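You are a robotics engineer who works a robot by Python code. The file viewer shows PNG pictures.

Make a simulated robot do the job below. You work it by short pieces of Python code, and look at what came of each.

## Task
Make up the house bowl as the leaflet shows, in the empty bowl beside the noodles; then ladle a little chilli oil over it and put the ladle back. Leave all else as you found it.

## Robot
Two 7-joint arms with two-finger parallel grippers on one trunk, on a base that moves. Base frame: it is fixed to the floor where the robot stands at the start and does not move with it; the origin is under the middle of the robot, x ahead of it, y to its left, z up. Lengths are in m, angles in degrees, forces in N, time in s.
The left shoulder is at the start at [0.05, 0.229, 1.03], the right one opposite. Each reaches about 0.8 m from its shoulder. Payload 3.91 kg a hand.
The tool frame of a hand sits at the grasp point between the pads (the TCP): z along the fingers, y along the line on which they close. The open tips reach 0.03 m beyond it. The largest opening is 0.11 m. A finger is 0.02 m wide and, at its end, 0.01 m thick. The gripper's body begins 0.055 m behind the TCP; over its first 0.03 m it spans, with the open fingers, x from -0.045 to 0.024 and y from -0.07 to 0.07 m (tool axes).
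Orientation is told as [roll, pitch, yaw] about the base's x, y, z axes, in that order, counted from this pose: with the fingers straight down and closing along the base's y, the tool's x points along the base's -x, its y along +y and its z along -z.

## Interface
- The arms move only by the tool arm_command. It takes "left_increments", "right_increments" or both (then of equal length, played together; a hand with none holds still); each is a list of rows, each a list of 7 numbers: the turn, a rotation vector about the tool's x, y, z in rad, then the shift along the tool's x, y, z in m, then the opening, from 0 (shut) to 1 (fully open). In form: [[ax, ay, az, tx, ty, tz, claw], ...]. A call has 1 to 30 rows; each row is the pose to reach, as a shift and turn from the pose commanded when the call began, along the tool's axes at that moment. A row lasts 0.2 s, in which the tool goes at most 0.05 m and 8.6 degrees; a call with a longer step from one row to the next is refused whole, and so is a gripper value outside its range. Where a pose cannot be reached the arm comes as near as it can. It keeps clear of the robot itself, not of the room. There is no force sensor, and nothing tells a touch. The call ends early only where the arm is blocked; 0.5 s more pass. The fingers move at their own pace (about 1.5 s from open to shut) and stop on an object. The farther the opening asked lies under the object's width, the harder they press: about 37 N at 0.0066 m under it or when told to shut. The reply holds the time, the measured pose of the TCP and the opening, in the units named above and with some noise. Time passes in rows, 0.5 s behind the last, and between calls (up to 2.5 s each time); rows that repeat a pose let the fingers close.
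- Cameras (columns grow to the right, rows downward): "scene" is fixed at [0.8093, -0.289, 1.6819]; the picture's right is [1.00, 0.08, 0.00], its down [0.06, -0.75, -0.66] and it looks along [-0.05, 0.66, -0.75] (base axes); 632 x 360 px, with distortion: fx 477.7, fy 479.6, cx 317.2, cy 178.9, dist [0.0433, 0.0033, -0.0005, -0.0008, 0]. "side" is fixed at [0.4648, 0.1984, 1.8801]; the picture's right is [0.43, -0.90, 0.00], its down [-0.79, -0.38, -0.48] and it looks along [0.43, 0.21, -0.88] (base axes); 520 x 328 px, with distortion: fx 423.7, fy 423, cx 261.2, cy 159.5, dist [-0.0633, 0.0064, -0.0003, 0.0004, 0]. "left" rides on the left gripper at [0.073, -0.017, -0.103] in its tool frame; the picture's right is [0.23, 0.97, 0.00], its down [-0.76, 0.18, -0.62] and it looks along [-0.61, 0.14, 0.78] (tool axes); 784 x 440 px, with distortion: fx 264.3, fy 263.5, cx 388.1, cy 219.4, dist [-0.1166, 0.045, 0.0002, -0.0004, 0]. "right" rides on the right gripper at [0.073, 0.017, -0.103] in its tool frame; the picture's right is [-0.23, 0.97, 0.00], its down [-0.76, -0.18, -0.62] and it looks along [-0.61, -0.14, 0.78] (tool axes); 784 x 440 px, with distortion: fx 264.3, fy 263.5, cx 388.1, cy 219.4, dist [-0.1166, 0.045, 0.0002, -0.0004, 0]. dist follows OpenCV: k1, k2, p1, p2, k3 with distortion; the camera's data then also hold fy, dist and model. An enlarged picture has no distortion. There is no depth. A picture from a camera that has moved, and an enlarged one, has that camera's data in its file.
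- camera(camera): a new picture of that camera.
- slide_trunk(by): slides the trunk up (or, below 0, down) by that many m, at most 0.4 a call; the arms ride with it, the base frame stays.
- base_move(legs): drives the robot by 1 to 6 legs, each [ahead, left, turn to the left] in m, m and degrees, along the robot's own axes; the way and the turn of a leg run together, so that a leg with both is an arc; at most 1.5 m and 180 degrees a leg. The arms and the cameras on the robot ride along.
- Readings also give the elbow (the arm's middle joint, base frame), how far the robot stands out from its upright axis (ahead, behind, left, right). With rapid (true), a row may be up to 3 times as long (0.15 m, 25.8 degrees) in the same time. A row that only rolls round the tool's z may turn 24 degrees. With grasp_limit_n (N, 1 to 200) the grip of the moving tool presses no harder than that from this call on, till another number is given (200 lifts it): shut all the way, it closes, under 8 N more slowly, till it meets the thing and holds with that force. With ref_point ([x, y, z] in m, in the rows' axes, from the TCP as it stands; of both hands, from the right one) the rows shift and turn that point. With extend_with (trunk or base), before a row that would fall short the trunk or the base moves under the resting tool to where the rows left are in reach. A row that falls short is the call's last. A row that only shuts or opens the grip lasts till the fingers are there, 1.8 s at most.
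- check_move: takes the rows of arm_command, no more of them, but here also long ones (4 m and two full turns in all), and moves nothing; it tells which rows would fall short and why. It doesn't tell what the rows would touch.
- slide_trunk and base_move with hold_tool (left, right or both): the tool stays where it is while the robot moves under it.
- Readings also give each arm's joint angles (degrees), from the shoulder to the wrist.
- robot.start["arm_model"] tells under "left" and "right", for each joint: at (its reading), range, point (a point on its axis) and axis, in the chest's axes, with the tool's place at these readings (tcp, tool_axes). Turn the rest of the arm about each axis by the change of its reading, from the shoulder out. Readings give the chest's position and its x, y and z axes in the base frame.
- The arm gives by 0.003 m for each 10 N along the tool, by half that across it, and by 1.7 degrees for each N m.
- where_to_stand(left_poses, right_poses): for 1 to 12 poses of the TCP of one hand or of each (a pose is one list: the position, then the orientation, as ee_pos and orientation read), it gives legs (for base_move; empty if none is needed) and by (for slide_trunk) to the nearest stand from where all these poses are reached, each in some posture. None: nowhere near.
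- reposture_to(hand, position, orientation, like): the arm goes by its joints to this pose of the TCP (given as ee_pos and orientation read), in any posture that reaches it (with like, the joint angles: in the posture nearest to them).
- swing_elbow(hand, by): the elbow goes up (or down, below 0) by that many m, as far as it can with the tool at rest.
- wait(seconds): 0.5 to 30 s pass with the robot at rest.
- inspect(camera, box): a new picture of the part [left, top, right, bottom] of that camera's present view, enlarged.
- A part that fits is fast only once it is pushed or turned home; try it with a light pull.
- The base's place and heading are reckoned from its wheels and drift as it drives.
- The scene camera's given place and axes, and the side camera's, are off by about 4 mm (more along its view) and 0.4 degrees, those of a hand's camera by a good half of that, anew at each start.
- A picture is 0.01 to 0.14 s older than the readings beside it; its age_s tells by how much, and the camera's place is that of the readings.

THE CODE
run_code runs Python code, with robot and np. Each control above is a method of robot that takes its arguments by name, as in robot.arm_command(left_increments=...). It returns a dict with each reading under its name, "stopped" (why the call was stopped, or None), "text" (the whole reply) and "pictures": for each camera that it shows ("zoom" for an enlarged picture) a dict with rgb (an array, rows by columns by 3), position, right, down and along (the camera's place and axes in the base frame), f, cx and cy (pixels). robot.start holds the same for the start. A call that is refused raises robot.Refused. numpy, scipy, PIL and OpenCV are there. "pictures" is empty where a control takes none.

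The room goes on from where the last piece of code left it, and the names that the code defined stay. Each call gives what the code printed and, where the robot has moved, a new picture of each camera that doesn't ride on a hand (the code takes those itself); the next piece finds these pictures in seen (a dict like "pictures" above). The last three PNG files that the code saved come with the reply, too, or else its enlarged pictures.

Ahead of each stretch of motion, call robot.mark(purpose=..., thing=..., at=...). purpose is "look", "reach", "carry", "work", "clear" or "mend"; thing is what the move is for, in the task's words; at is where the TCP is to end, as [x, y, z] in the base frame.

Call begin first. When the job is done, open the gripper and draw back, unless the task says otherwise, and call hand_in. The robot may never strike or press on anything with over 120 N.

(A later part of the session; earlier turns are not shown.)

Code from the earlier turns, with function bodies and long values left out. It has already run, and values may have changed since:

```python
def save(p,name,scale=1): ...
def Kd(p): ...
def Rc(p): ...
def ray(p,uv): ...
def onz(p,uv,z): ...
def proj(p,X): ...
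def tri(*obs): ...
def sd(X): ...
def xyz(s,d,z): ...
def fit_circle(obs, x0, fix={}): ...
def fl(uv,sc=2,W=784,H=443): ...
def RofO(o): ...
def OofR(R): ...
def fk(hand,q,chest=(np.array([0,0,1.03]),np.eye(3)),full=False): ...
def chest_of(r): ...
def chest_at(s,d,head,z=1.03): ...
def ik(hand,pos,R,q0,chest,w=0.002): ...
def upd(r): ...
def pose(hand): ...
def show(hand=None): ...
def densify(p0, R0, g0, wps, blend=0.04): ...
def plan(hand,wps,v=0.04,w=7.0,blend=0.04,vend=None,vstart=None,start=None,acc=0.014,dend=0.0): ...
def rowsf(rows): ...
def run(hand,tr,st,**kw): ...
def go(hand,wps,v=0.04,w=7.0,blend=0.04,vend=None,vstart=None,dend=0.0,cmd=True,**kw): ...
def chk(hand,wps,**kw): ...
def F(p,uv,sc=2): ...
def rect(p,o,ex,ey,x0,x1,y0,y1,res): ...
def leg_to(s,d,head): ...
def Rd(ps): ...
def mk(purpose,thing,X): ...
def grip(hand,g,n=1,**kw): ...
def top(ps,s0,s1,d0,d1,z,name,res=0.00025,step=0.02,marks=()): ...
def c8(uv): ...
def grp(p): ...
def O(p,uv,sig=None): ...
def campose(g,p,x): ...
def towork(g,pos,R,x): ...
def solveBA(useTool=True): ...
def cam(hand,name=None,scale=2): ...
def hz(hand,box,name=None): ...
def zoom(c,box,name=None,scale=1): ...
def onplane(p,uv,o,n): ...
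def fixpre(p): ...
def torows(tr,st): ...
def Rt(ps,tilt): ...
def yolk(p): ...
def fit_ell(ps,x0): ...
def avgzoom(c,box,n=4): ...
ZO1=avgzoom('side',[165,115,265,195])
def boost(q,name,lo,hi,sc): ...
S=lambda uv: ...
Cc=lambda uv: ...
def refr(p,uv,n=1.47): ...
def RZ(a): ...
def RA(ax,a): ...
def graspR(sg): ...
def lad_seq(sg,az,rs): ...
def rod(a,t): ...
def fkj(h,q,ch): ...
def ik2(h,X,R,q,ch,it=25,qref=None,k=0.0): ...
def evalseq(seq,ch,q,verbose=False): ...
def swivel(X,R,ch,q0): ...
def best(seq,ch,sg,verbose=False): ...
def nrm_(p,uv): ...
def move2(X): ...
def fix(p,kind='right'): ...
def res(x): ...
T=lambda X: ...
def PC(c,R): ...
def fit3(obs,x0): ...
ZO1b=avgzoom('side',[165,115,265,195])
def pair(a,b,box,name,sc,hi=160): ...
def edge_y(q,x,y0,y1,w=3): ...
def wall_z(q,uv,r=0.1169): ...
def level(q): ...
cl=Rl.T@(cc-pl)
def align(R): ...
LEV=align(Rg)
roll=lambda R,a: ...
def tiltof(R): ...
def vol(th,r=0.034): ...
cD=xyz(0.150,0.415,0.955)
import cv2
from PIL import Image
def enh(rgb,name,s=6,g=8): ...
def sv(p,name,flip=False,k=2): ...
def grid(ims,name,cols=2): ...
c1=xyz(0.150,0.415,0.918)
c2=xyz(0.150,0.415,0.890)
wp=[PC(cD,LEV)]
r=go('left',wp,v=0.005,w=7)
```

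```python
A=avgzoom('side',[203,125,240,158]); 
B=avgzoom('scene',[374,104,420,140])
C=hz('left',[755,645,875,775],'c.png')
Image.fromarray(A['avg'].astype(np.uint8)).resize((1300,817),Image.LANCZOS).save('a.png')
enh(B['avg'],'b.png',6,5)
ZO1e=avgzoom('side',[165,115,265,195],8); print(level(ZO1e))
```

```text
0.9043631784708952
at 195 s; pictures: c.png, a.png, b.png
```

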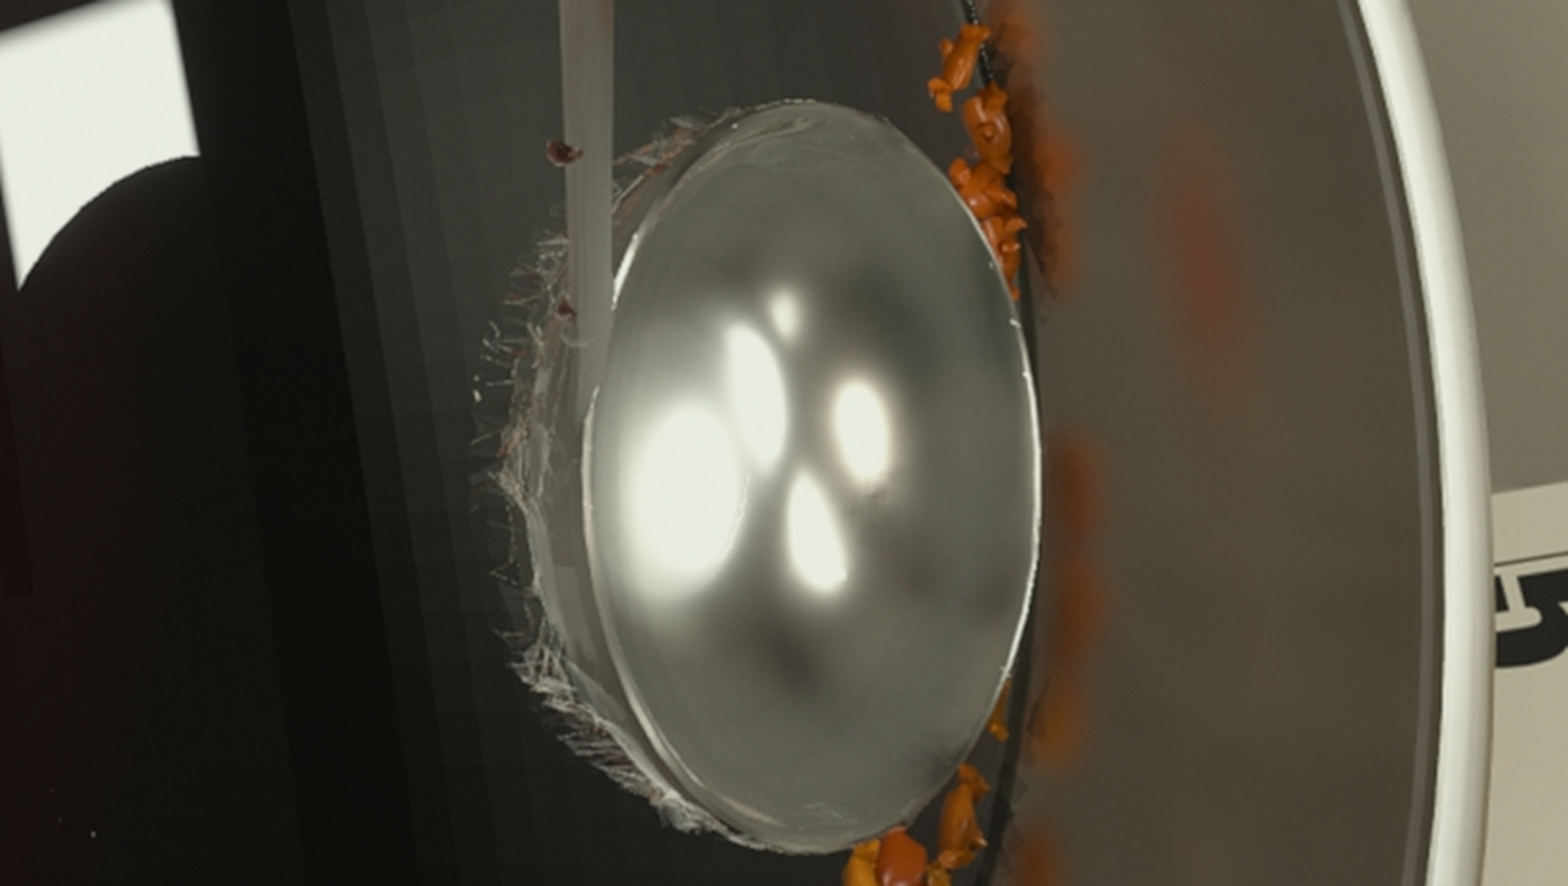

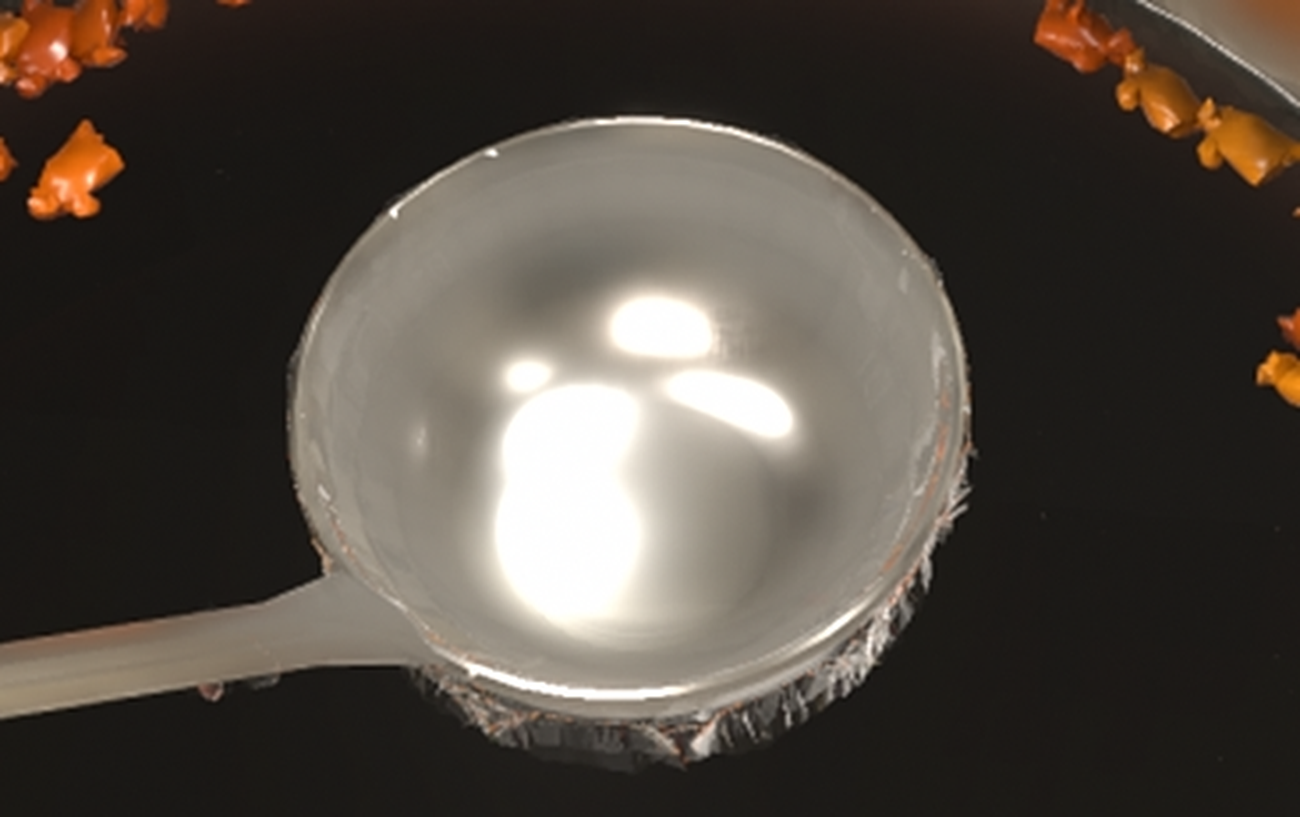

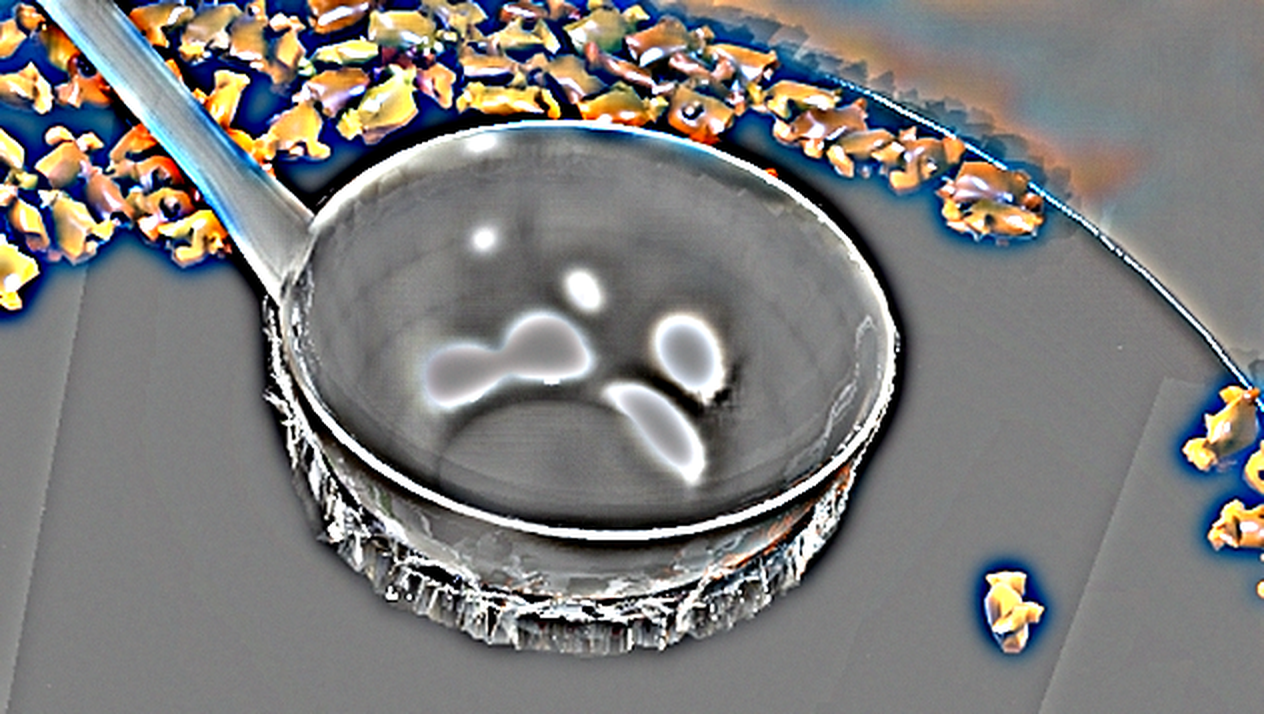

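```python
R30=roll(LEV,30)
wp=[PC(cD,R30)]
mk('work','ladle: tip off the excess oil over the pot',wp[-1][0])
r=go('left',wp,v=0.02,w=6)
P5c=zoom('scene',[335,80,441,150],'a.png',2)
P5=zoom('side',[175,110,265,180],'b.png',2.5)
print(tiltof(pose('left')[1]),level(avgzoom('side',[165,115,265,195])))
show('left')
```

```text
20.973749081193567 0.9043786568737209
left sd [0.0223 0.245  1.1402] xyz [0.7278, 0.6104, 1.1402] o [-39.5, -21.5, 49.8] open 0.0025 q [67.6, 52.2, -32.0, 72.7, 81.1, -81.9, 33.7] elbow [-0.0592 -0.1265  1.1296]
t 196.4 base [ 0.4149 -0.3623] 17.7 chest z 1.1876
at 196 s; pictures: scene, side, a.png, b.png
```

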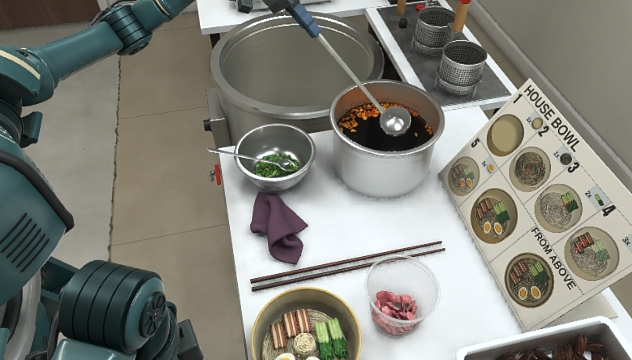

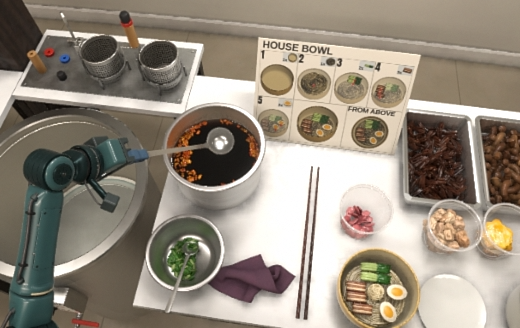

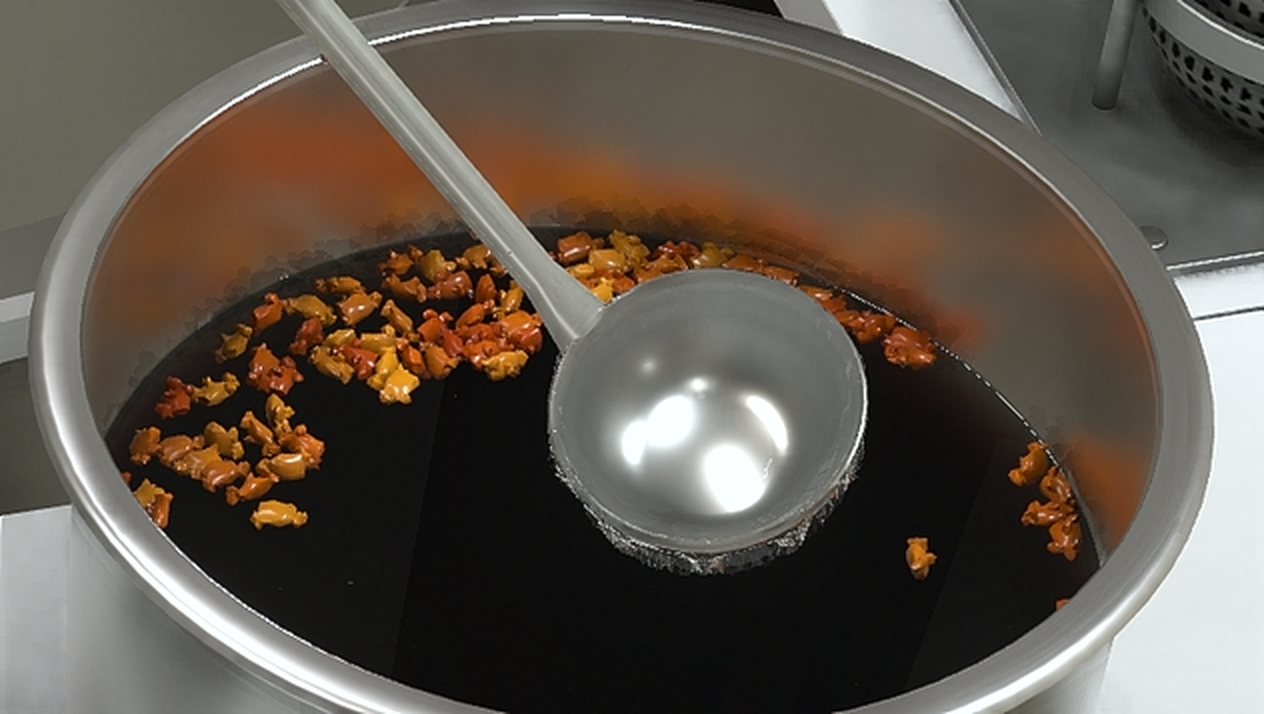

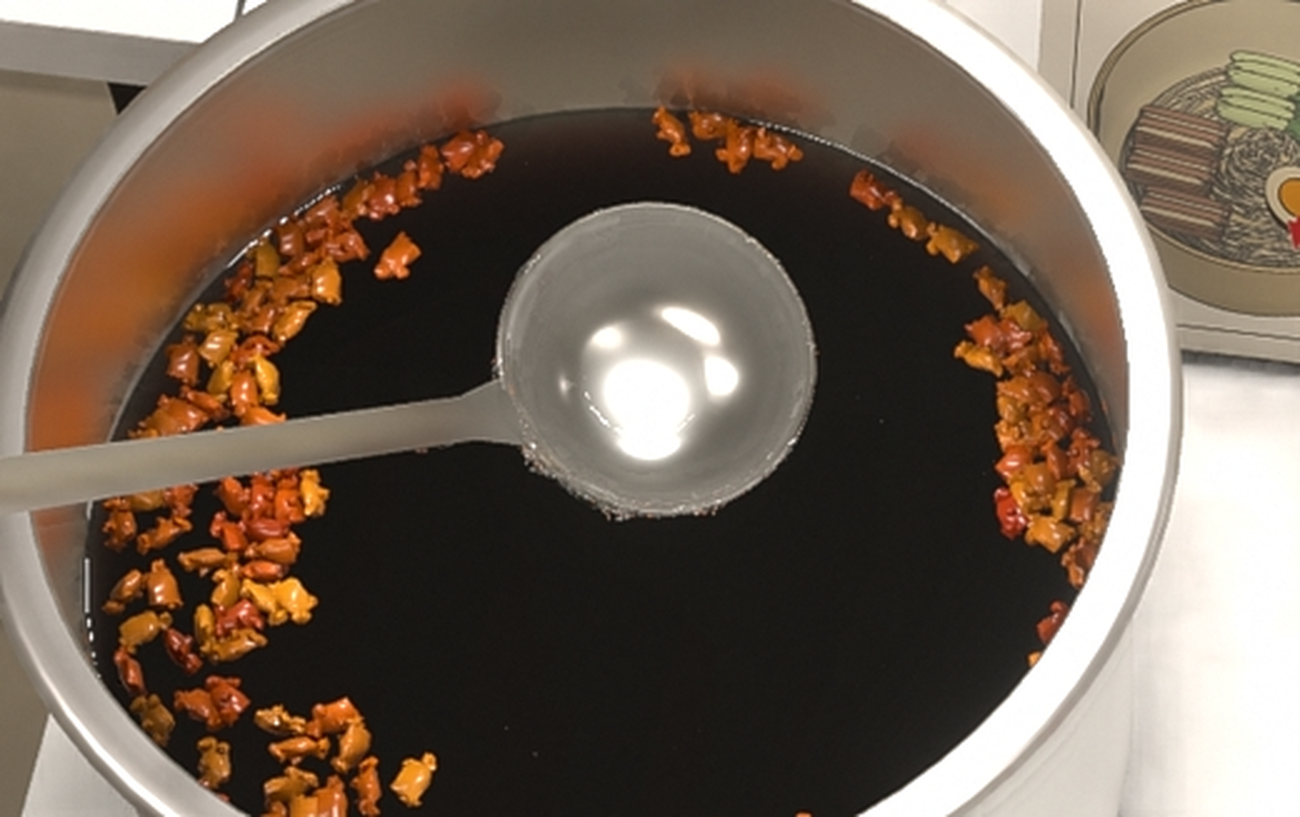

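```python
r=robot.wait(seconds=8.0); upd(r)
P6c=zoom('scene',[335,80,441,150],'a.png',2)
P6=zoom('side',[175,110,265,180],'b.png',2.5)
P6l=hz('left',[755,645,875,775],'c.png')
print(tiltof(pose('left')[1]),level(avgzoom('side',[165,115,265,195])))
```

```text
20.898209230273178 0.9044241050806734
at 204 s; pictures: scene, side, a.png, b.png, c.png
```

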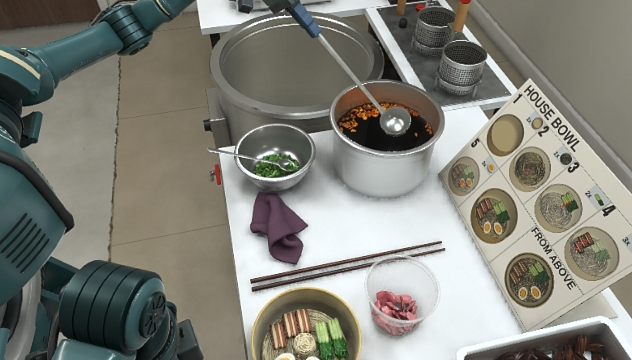

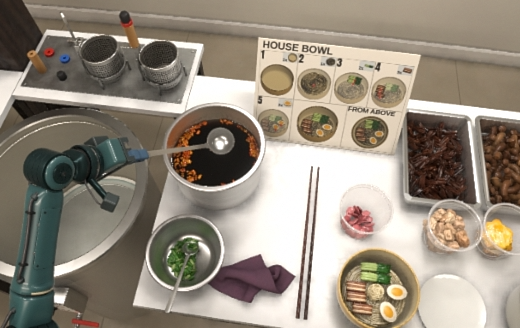

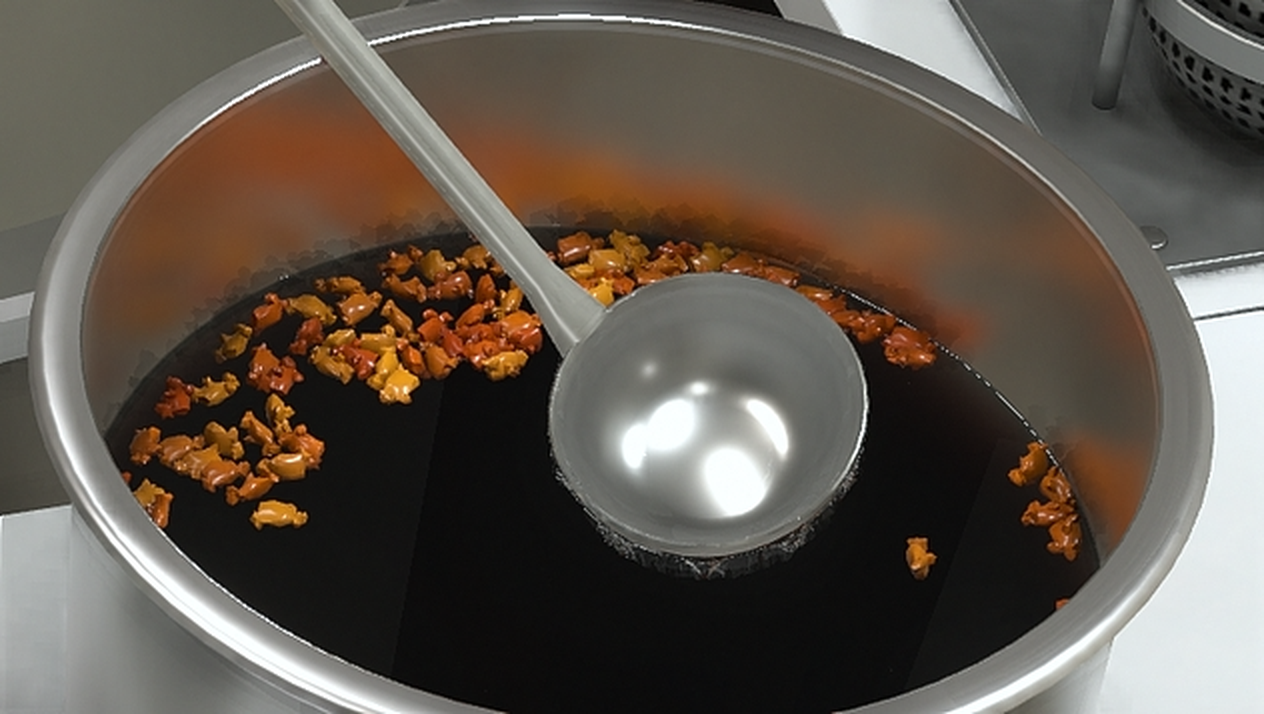

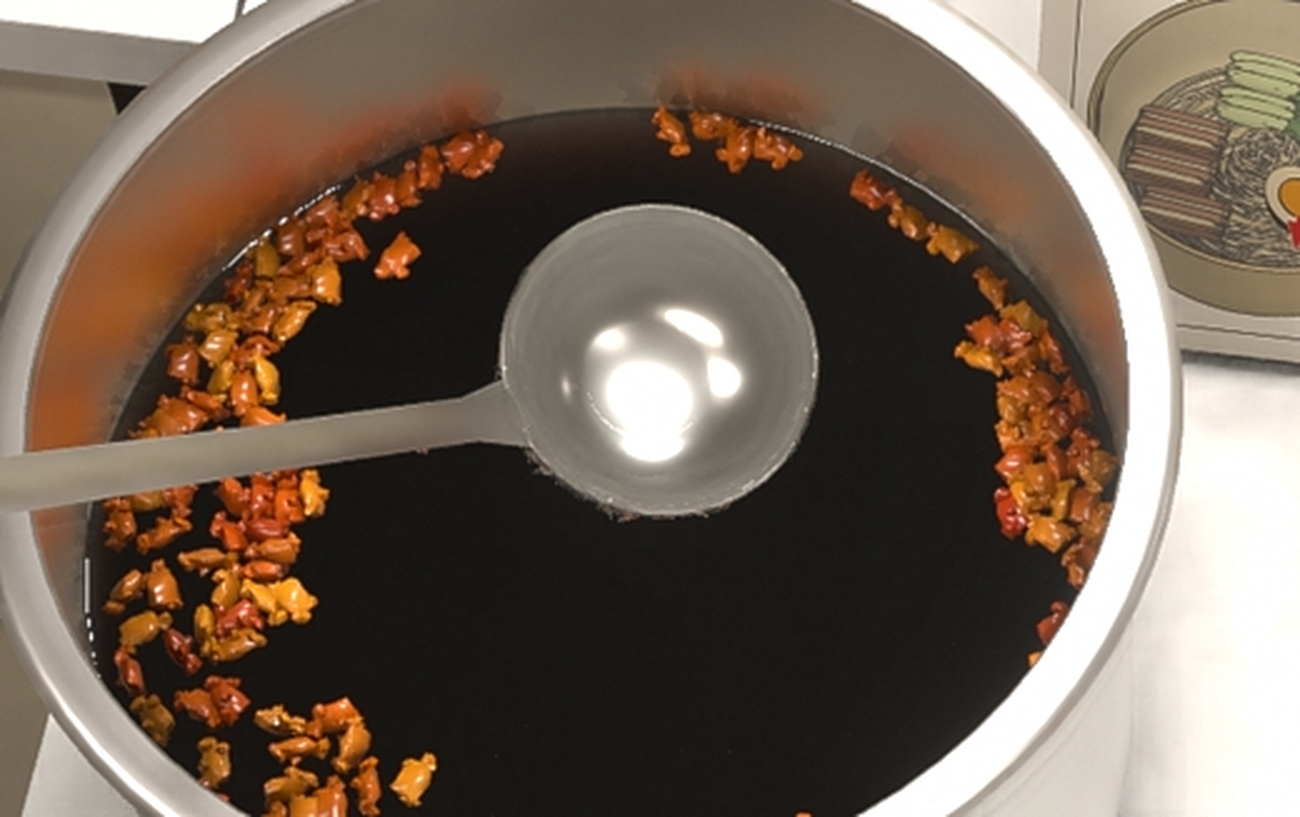

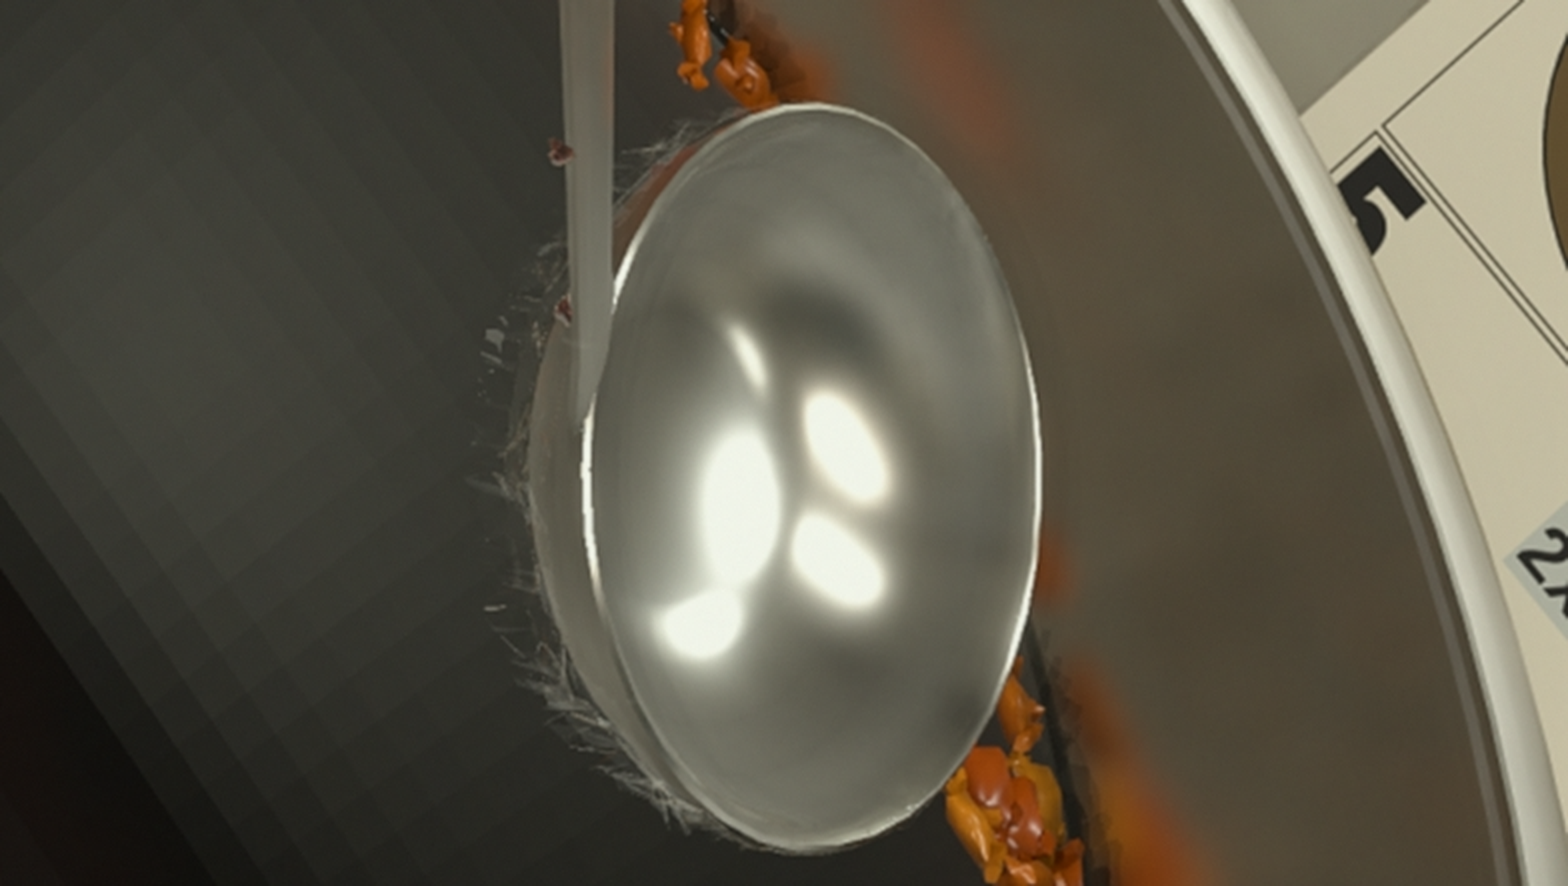

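```python
def lv2(q,ref,xs=range(238,276),y0=8,y1=24):
    # sub-pixel edge by area, per column
    out=[]
    a=q.get('avg',q['rgb']).astype(float).mean(2)
    for x in xs:
        col=a[:,x]; i=y0+int(np.argmax(-np.diff(col[y0:y1])))
        hi=col[i-4:i-1].mean(); lo=col[i+3:i+5].mean()
        y=i-1-0.5+((col[i-1:i+3]-lo)/(hi-lo)).sum()
        out.append(wall_z(ref,(x,y)))
    return np.mean(out),np.std(out)
ZO1f=avgzoom('side',[165,115,265,195],8)
for n in ('ZO1','ZO1b','ZO1c','ZO1d','ZO1e','ZO1f'): print(n,np.round(lv2(globals()[n],ZO1b),5))
for n in ('Zs_','P1','P2','P3','P4','P5','P6','ZS6'):
    q=globals()[n]
    a=q['rgb'].astype(float)[...,1]; out=[]
    for x in range(222,256):
        col=a[:,x]; i=36+int(np.argmax(-np.diff(col[36:52])))
        hi=col[i-4:i-1].mean(); lo=col[i+3:i+5].mean()
        out.append(wall_z(P6,(x,i-1.5+((col[i-1:i+3]-lo)/(hi-lo)).sum())))
    print(n,np.round([np.mean(out),np.std(out)],5))
A=avgzoom('side',[203,123,240,156],16); enh(A['avg'],'a.png',10,10)
B=avgzoom('scene',[374,104,420,140],16); enh(B['avg'],'b.png',10,10)
Cs=[hz('left',[755,645,875,775])['rgb'].astype(np.float32) for _ in range(12)]
enh(np.mean(Cs,0)[::-1,::-1],'c.png',10,10)
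```

```text
ZO1 [0.9075 0.0003]
ZO1b [0.9054 0.0006]
ZO1c [0.9052 0.0004]
ZO1d [0.9051 0.0004]
ZO1e [0.9042 0.0005]
ZO1f [0.9044 0.0003]
Zs_ [0.9048 0.0003]
P1 [0.905  0.0003]
P2 [0.9046 0.0004]
P3 [0.9041 0.0005]
P4 [0.904  0.0003]
P5 [0.9041 0.0003]
P6 [0.9042 0.0002]
ZS6 [0.9046 0.0004]
at 204 s; pictures: a.png, b.png, c.png
```

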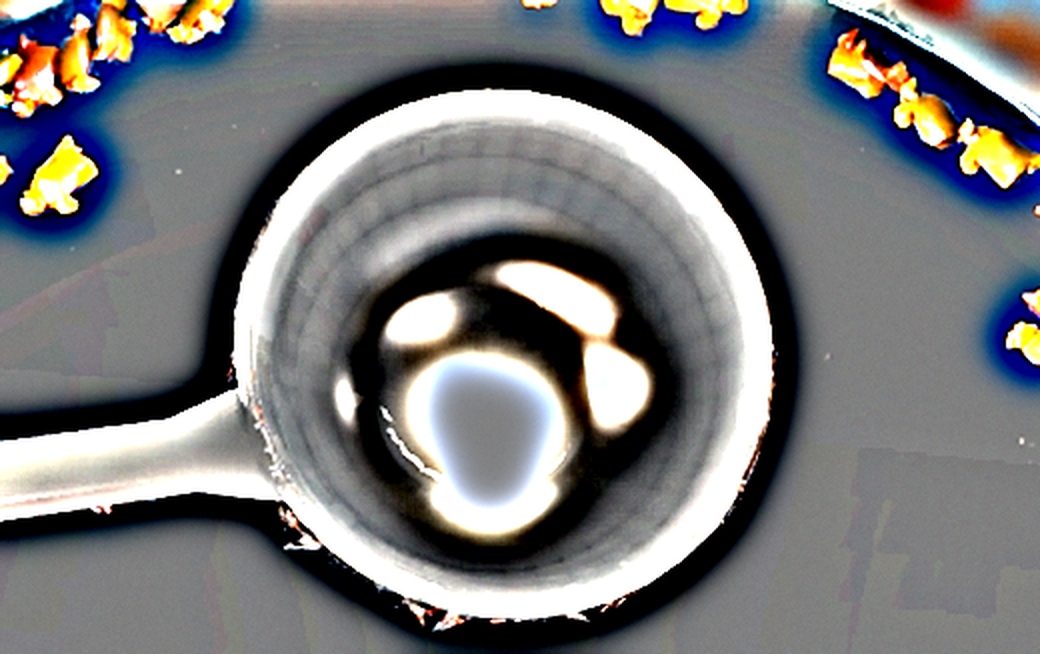

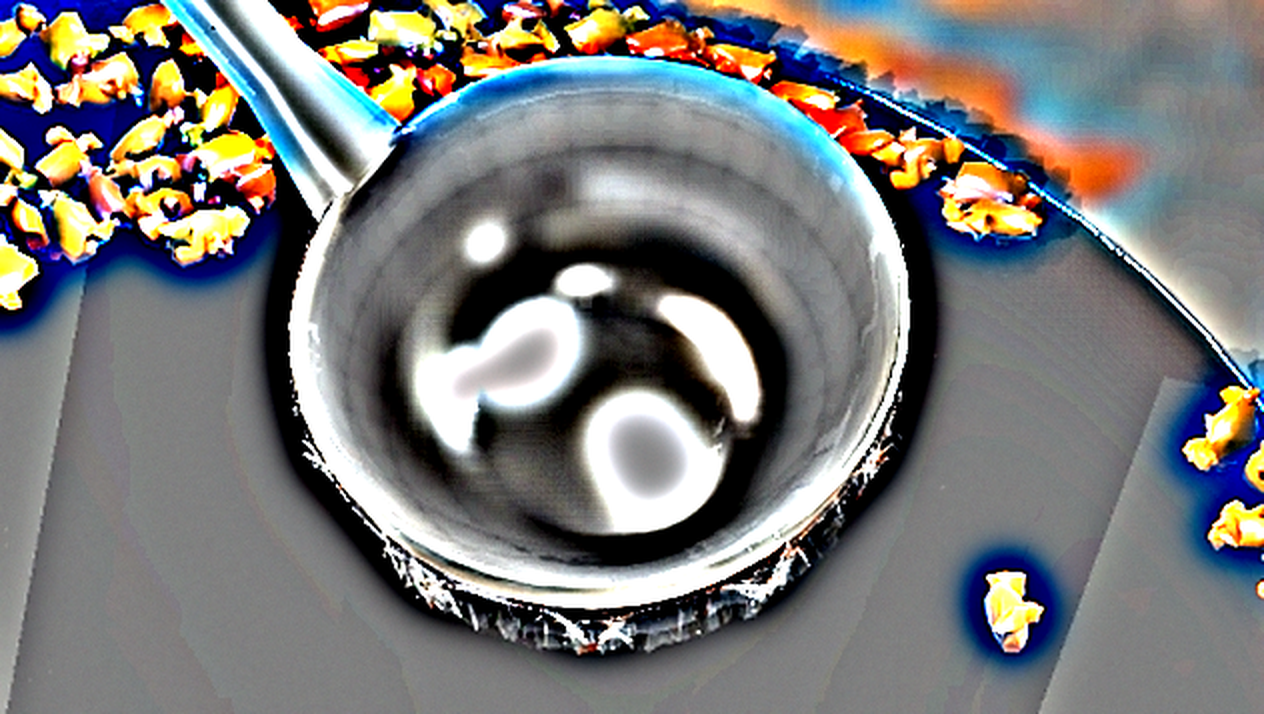

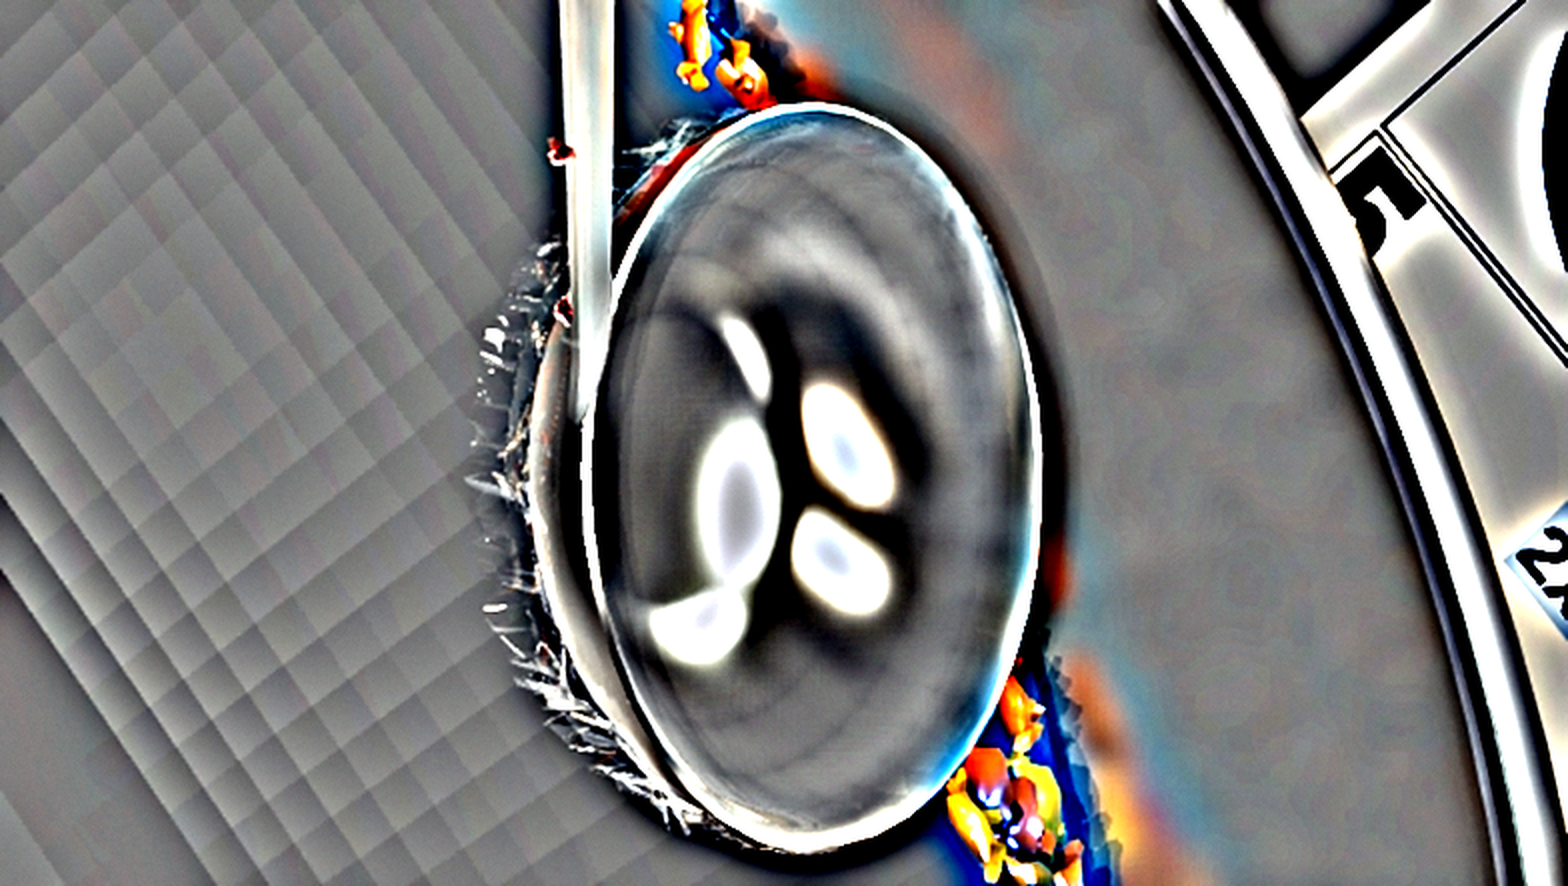

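```python
def rimshift(q,ref):
    a=q['avg'].mean(2).astype(np.float32); b=ref['avg'].mean(2).astype(np.float32)
    out=[]
    for (x0,x1,y0,y1) in ((380,470,20,110),(130,380,270,327),(60,110,20,110)):
        s,_=cv2.phaseCorrelate(b[y0:y1,x0:x1],a[y0:y1,x0:x1],cv2.createHanningWindow((x1-x0,y1-y0),cv2.CV_32F)); out.append(np.round(s,2))
    return out
for n in ('ZO1b','ZO1d','ZO1f'): print(n,rimshift(globals()[n],ZO1))
R52=roll(LEV,52)
wp=[PC(cD,R52)]
mk('mend','ladle: tip it over the pot to see whether it holds oil',wp[-1][0])
r=go('left',wp,v=0.02,w=6)
P7c=zoom('scene',[335,80,441,150],'a.png',2)
P7=zoom('side',[175,110,265,180],'b.png',2.5)
P7l=hz('left',[620,560,980,800],'c.png')
print(tiltof(pose('left')[1]),level(avgzoom('side',[165,115,265,195])))
```

```text
ZO1b [array([-0.16,  0.52]), array([0.33, 0.14]), array([-0.3 , -0.34])]
ZO1d [array([-0.07,  0.49]), array([-0.18,  0.13]), array([0.16, 0.14])]
ZO1f [array([-0.33, -0.05]), array([-0.11,  0.03]), array([0.06, 0.12])]
35.801131865196695 0.9044237229489294
at 206 s; pictures: scene, side, a.png, b.png, c.png
```

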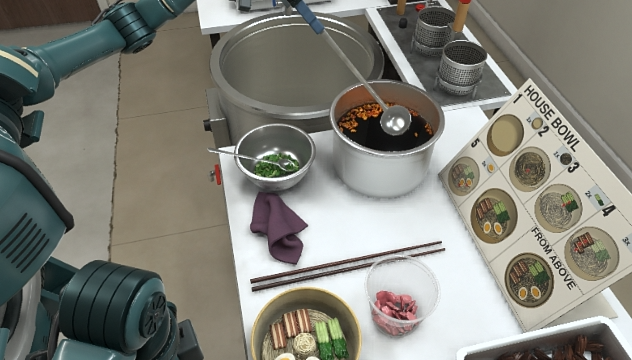

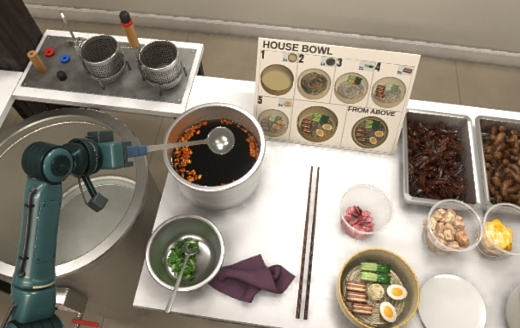

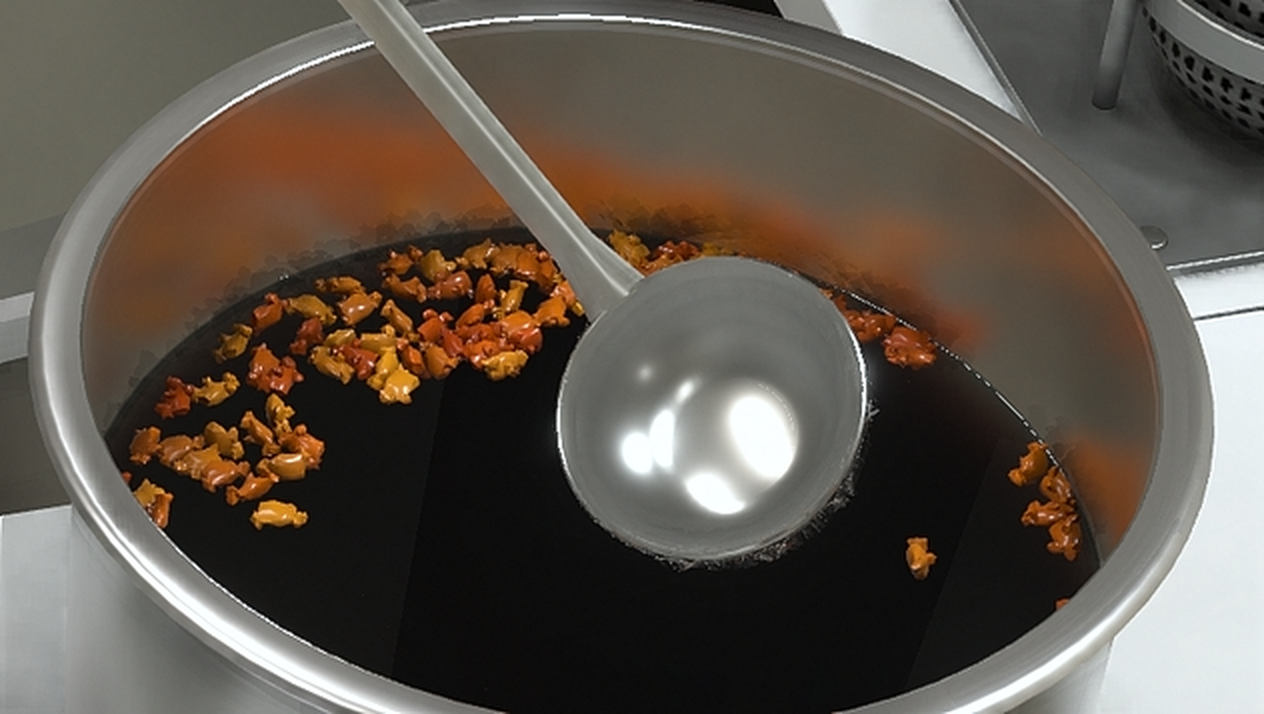

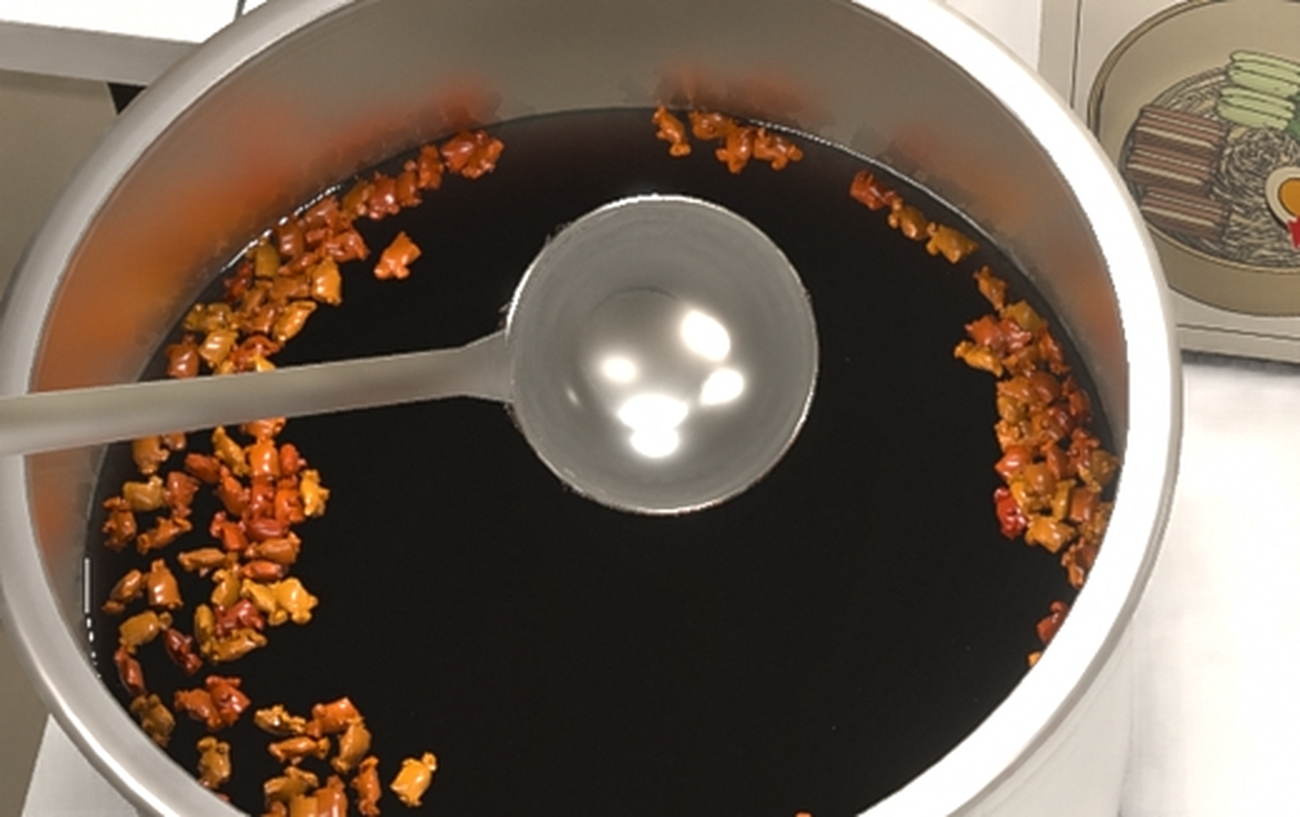

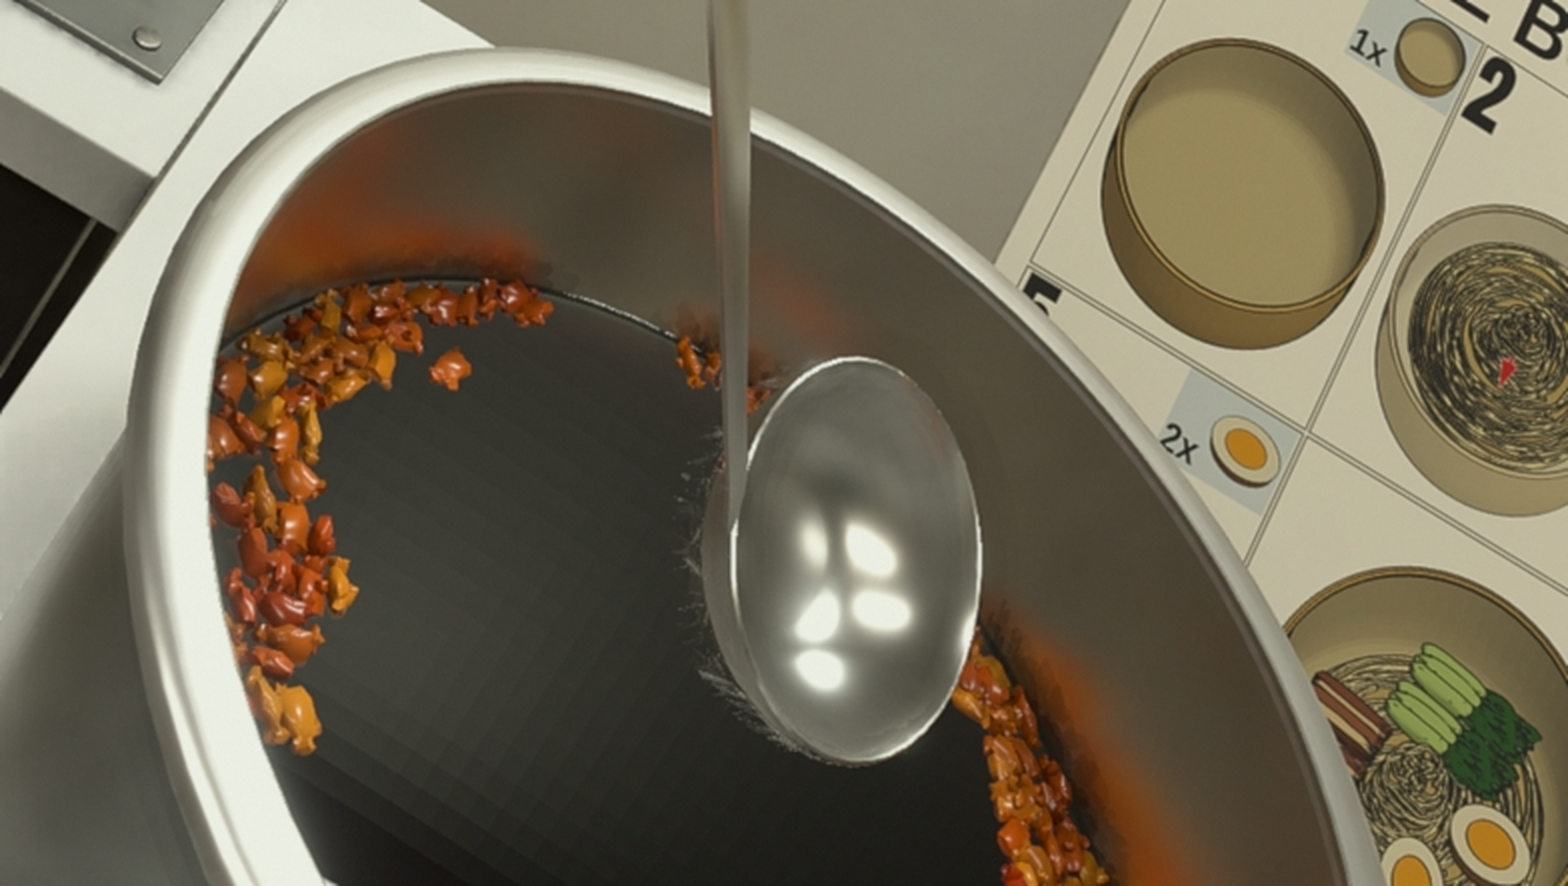

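```python
def cupcol(p):
    X,R=pose('left')[:2]; c=X+R@cl
    d=c-np.array(p['position']); z=d@np.array(p['along'])
    u=p['cx']+p['f']*(d@np.array(p['right']))/z; v=p['cy']+p['f']*(d@np.array(p['down']))/z
    yy,xx=np.mgrid[:p['rgb'].shape[0],:p['rgb'].shape[1]]
    m=np.hypot(xx-u,yy-v)<p['f']*0.022/z
    return np.round(np.median(p['rgb'][m],0)),round(float(c[2]),4)
print(cupcol(P7))
mk('mend','ladle: fill it again, level',PC(c2,LEV)[0])
r=go('left',[PC(xyz(0.150,0.415,0.935),roll(LEV,25)),PC(xyz(0.150,0.415,0.905),roll(LEV,10)),PC(c2,LEV)],v=0.02,w=7,vend=0.008)
STEP=[]
mk('work','ladle: lift it out of the oil, level',PC(cD,LEV)[0])
for z in (0.918,0.925,0.932,0.939,0.946,0.953):
    r=go('left',[PC(xyz(0.150,0.415,z),LEV)],v=0.004 if z<0.92 else 0.0024,w=7)
    p=zoom('side',[175,110,265,180]); p2=zoom('scene',[335,80,441,150]); STEP.append((z,p,p2))
    col=cupcol(p); print(z,col,cupcol(p2))
    if col[0][0]-col[0][1]<10: break
grid([sv(s[1],'',False,1.2) for s in STEP],'a.png',3)
grid([sv(s[2],'',False,1.0) for s in STEP],'b.png',3)
show('left')
```

```text
(array([154., 146., 133.]), 0.9545)
0.918 (array([38., 15., 12.]), 0.9167) (array([25.,  1.,  1.]), 0.9167)
0.925 (array([64., 46., 40.]), 0.9232) (array([49., 37., 34.]), 0.9232)
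0.932 (array([39., 15., 12.]), 0.9317) (array([27.,  1.,  1.]), 0.9317)
0.939 (array([63., 45., 39.]), 0.9384) (array([49., 37., 34.]), 0.9384)
0.946 (array([156., 149., 136.]), 0.9451) (array([117., 118., 111.]), 0.9451)
left sd [0.0297 0.2368 1.1273] xyz [0.7222, 0.6009, 1.1273] o [-44.5, -1.4, 72.1] open 0.0029 q [62.8, 53.5, -29.8, 77.7, 81.1, -80.3, 65.4] elbow [-0.0584 -0.1359  1.115 ]
t 215.6 base [ 0.4149 -0.3623] 17.7 chest z 1.1893
at 216 s; pictures: scene, side, a.png, b.png
```

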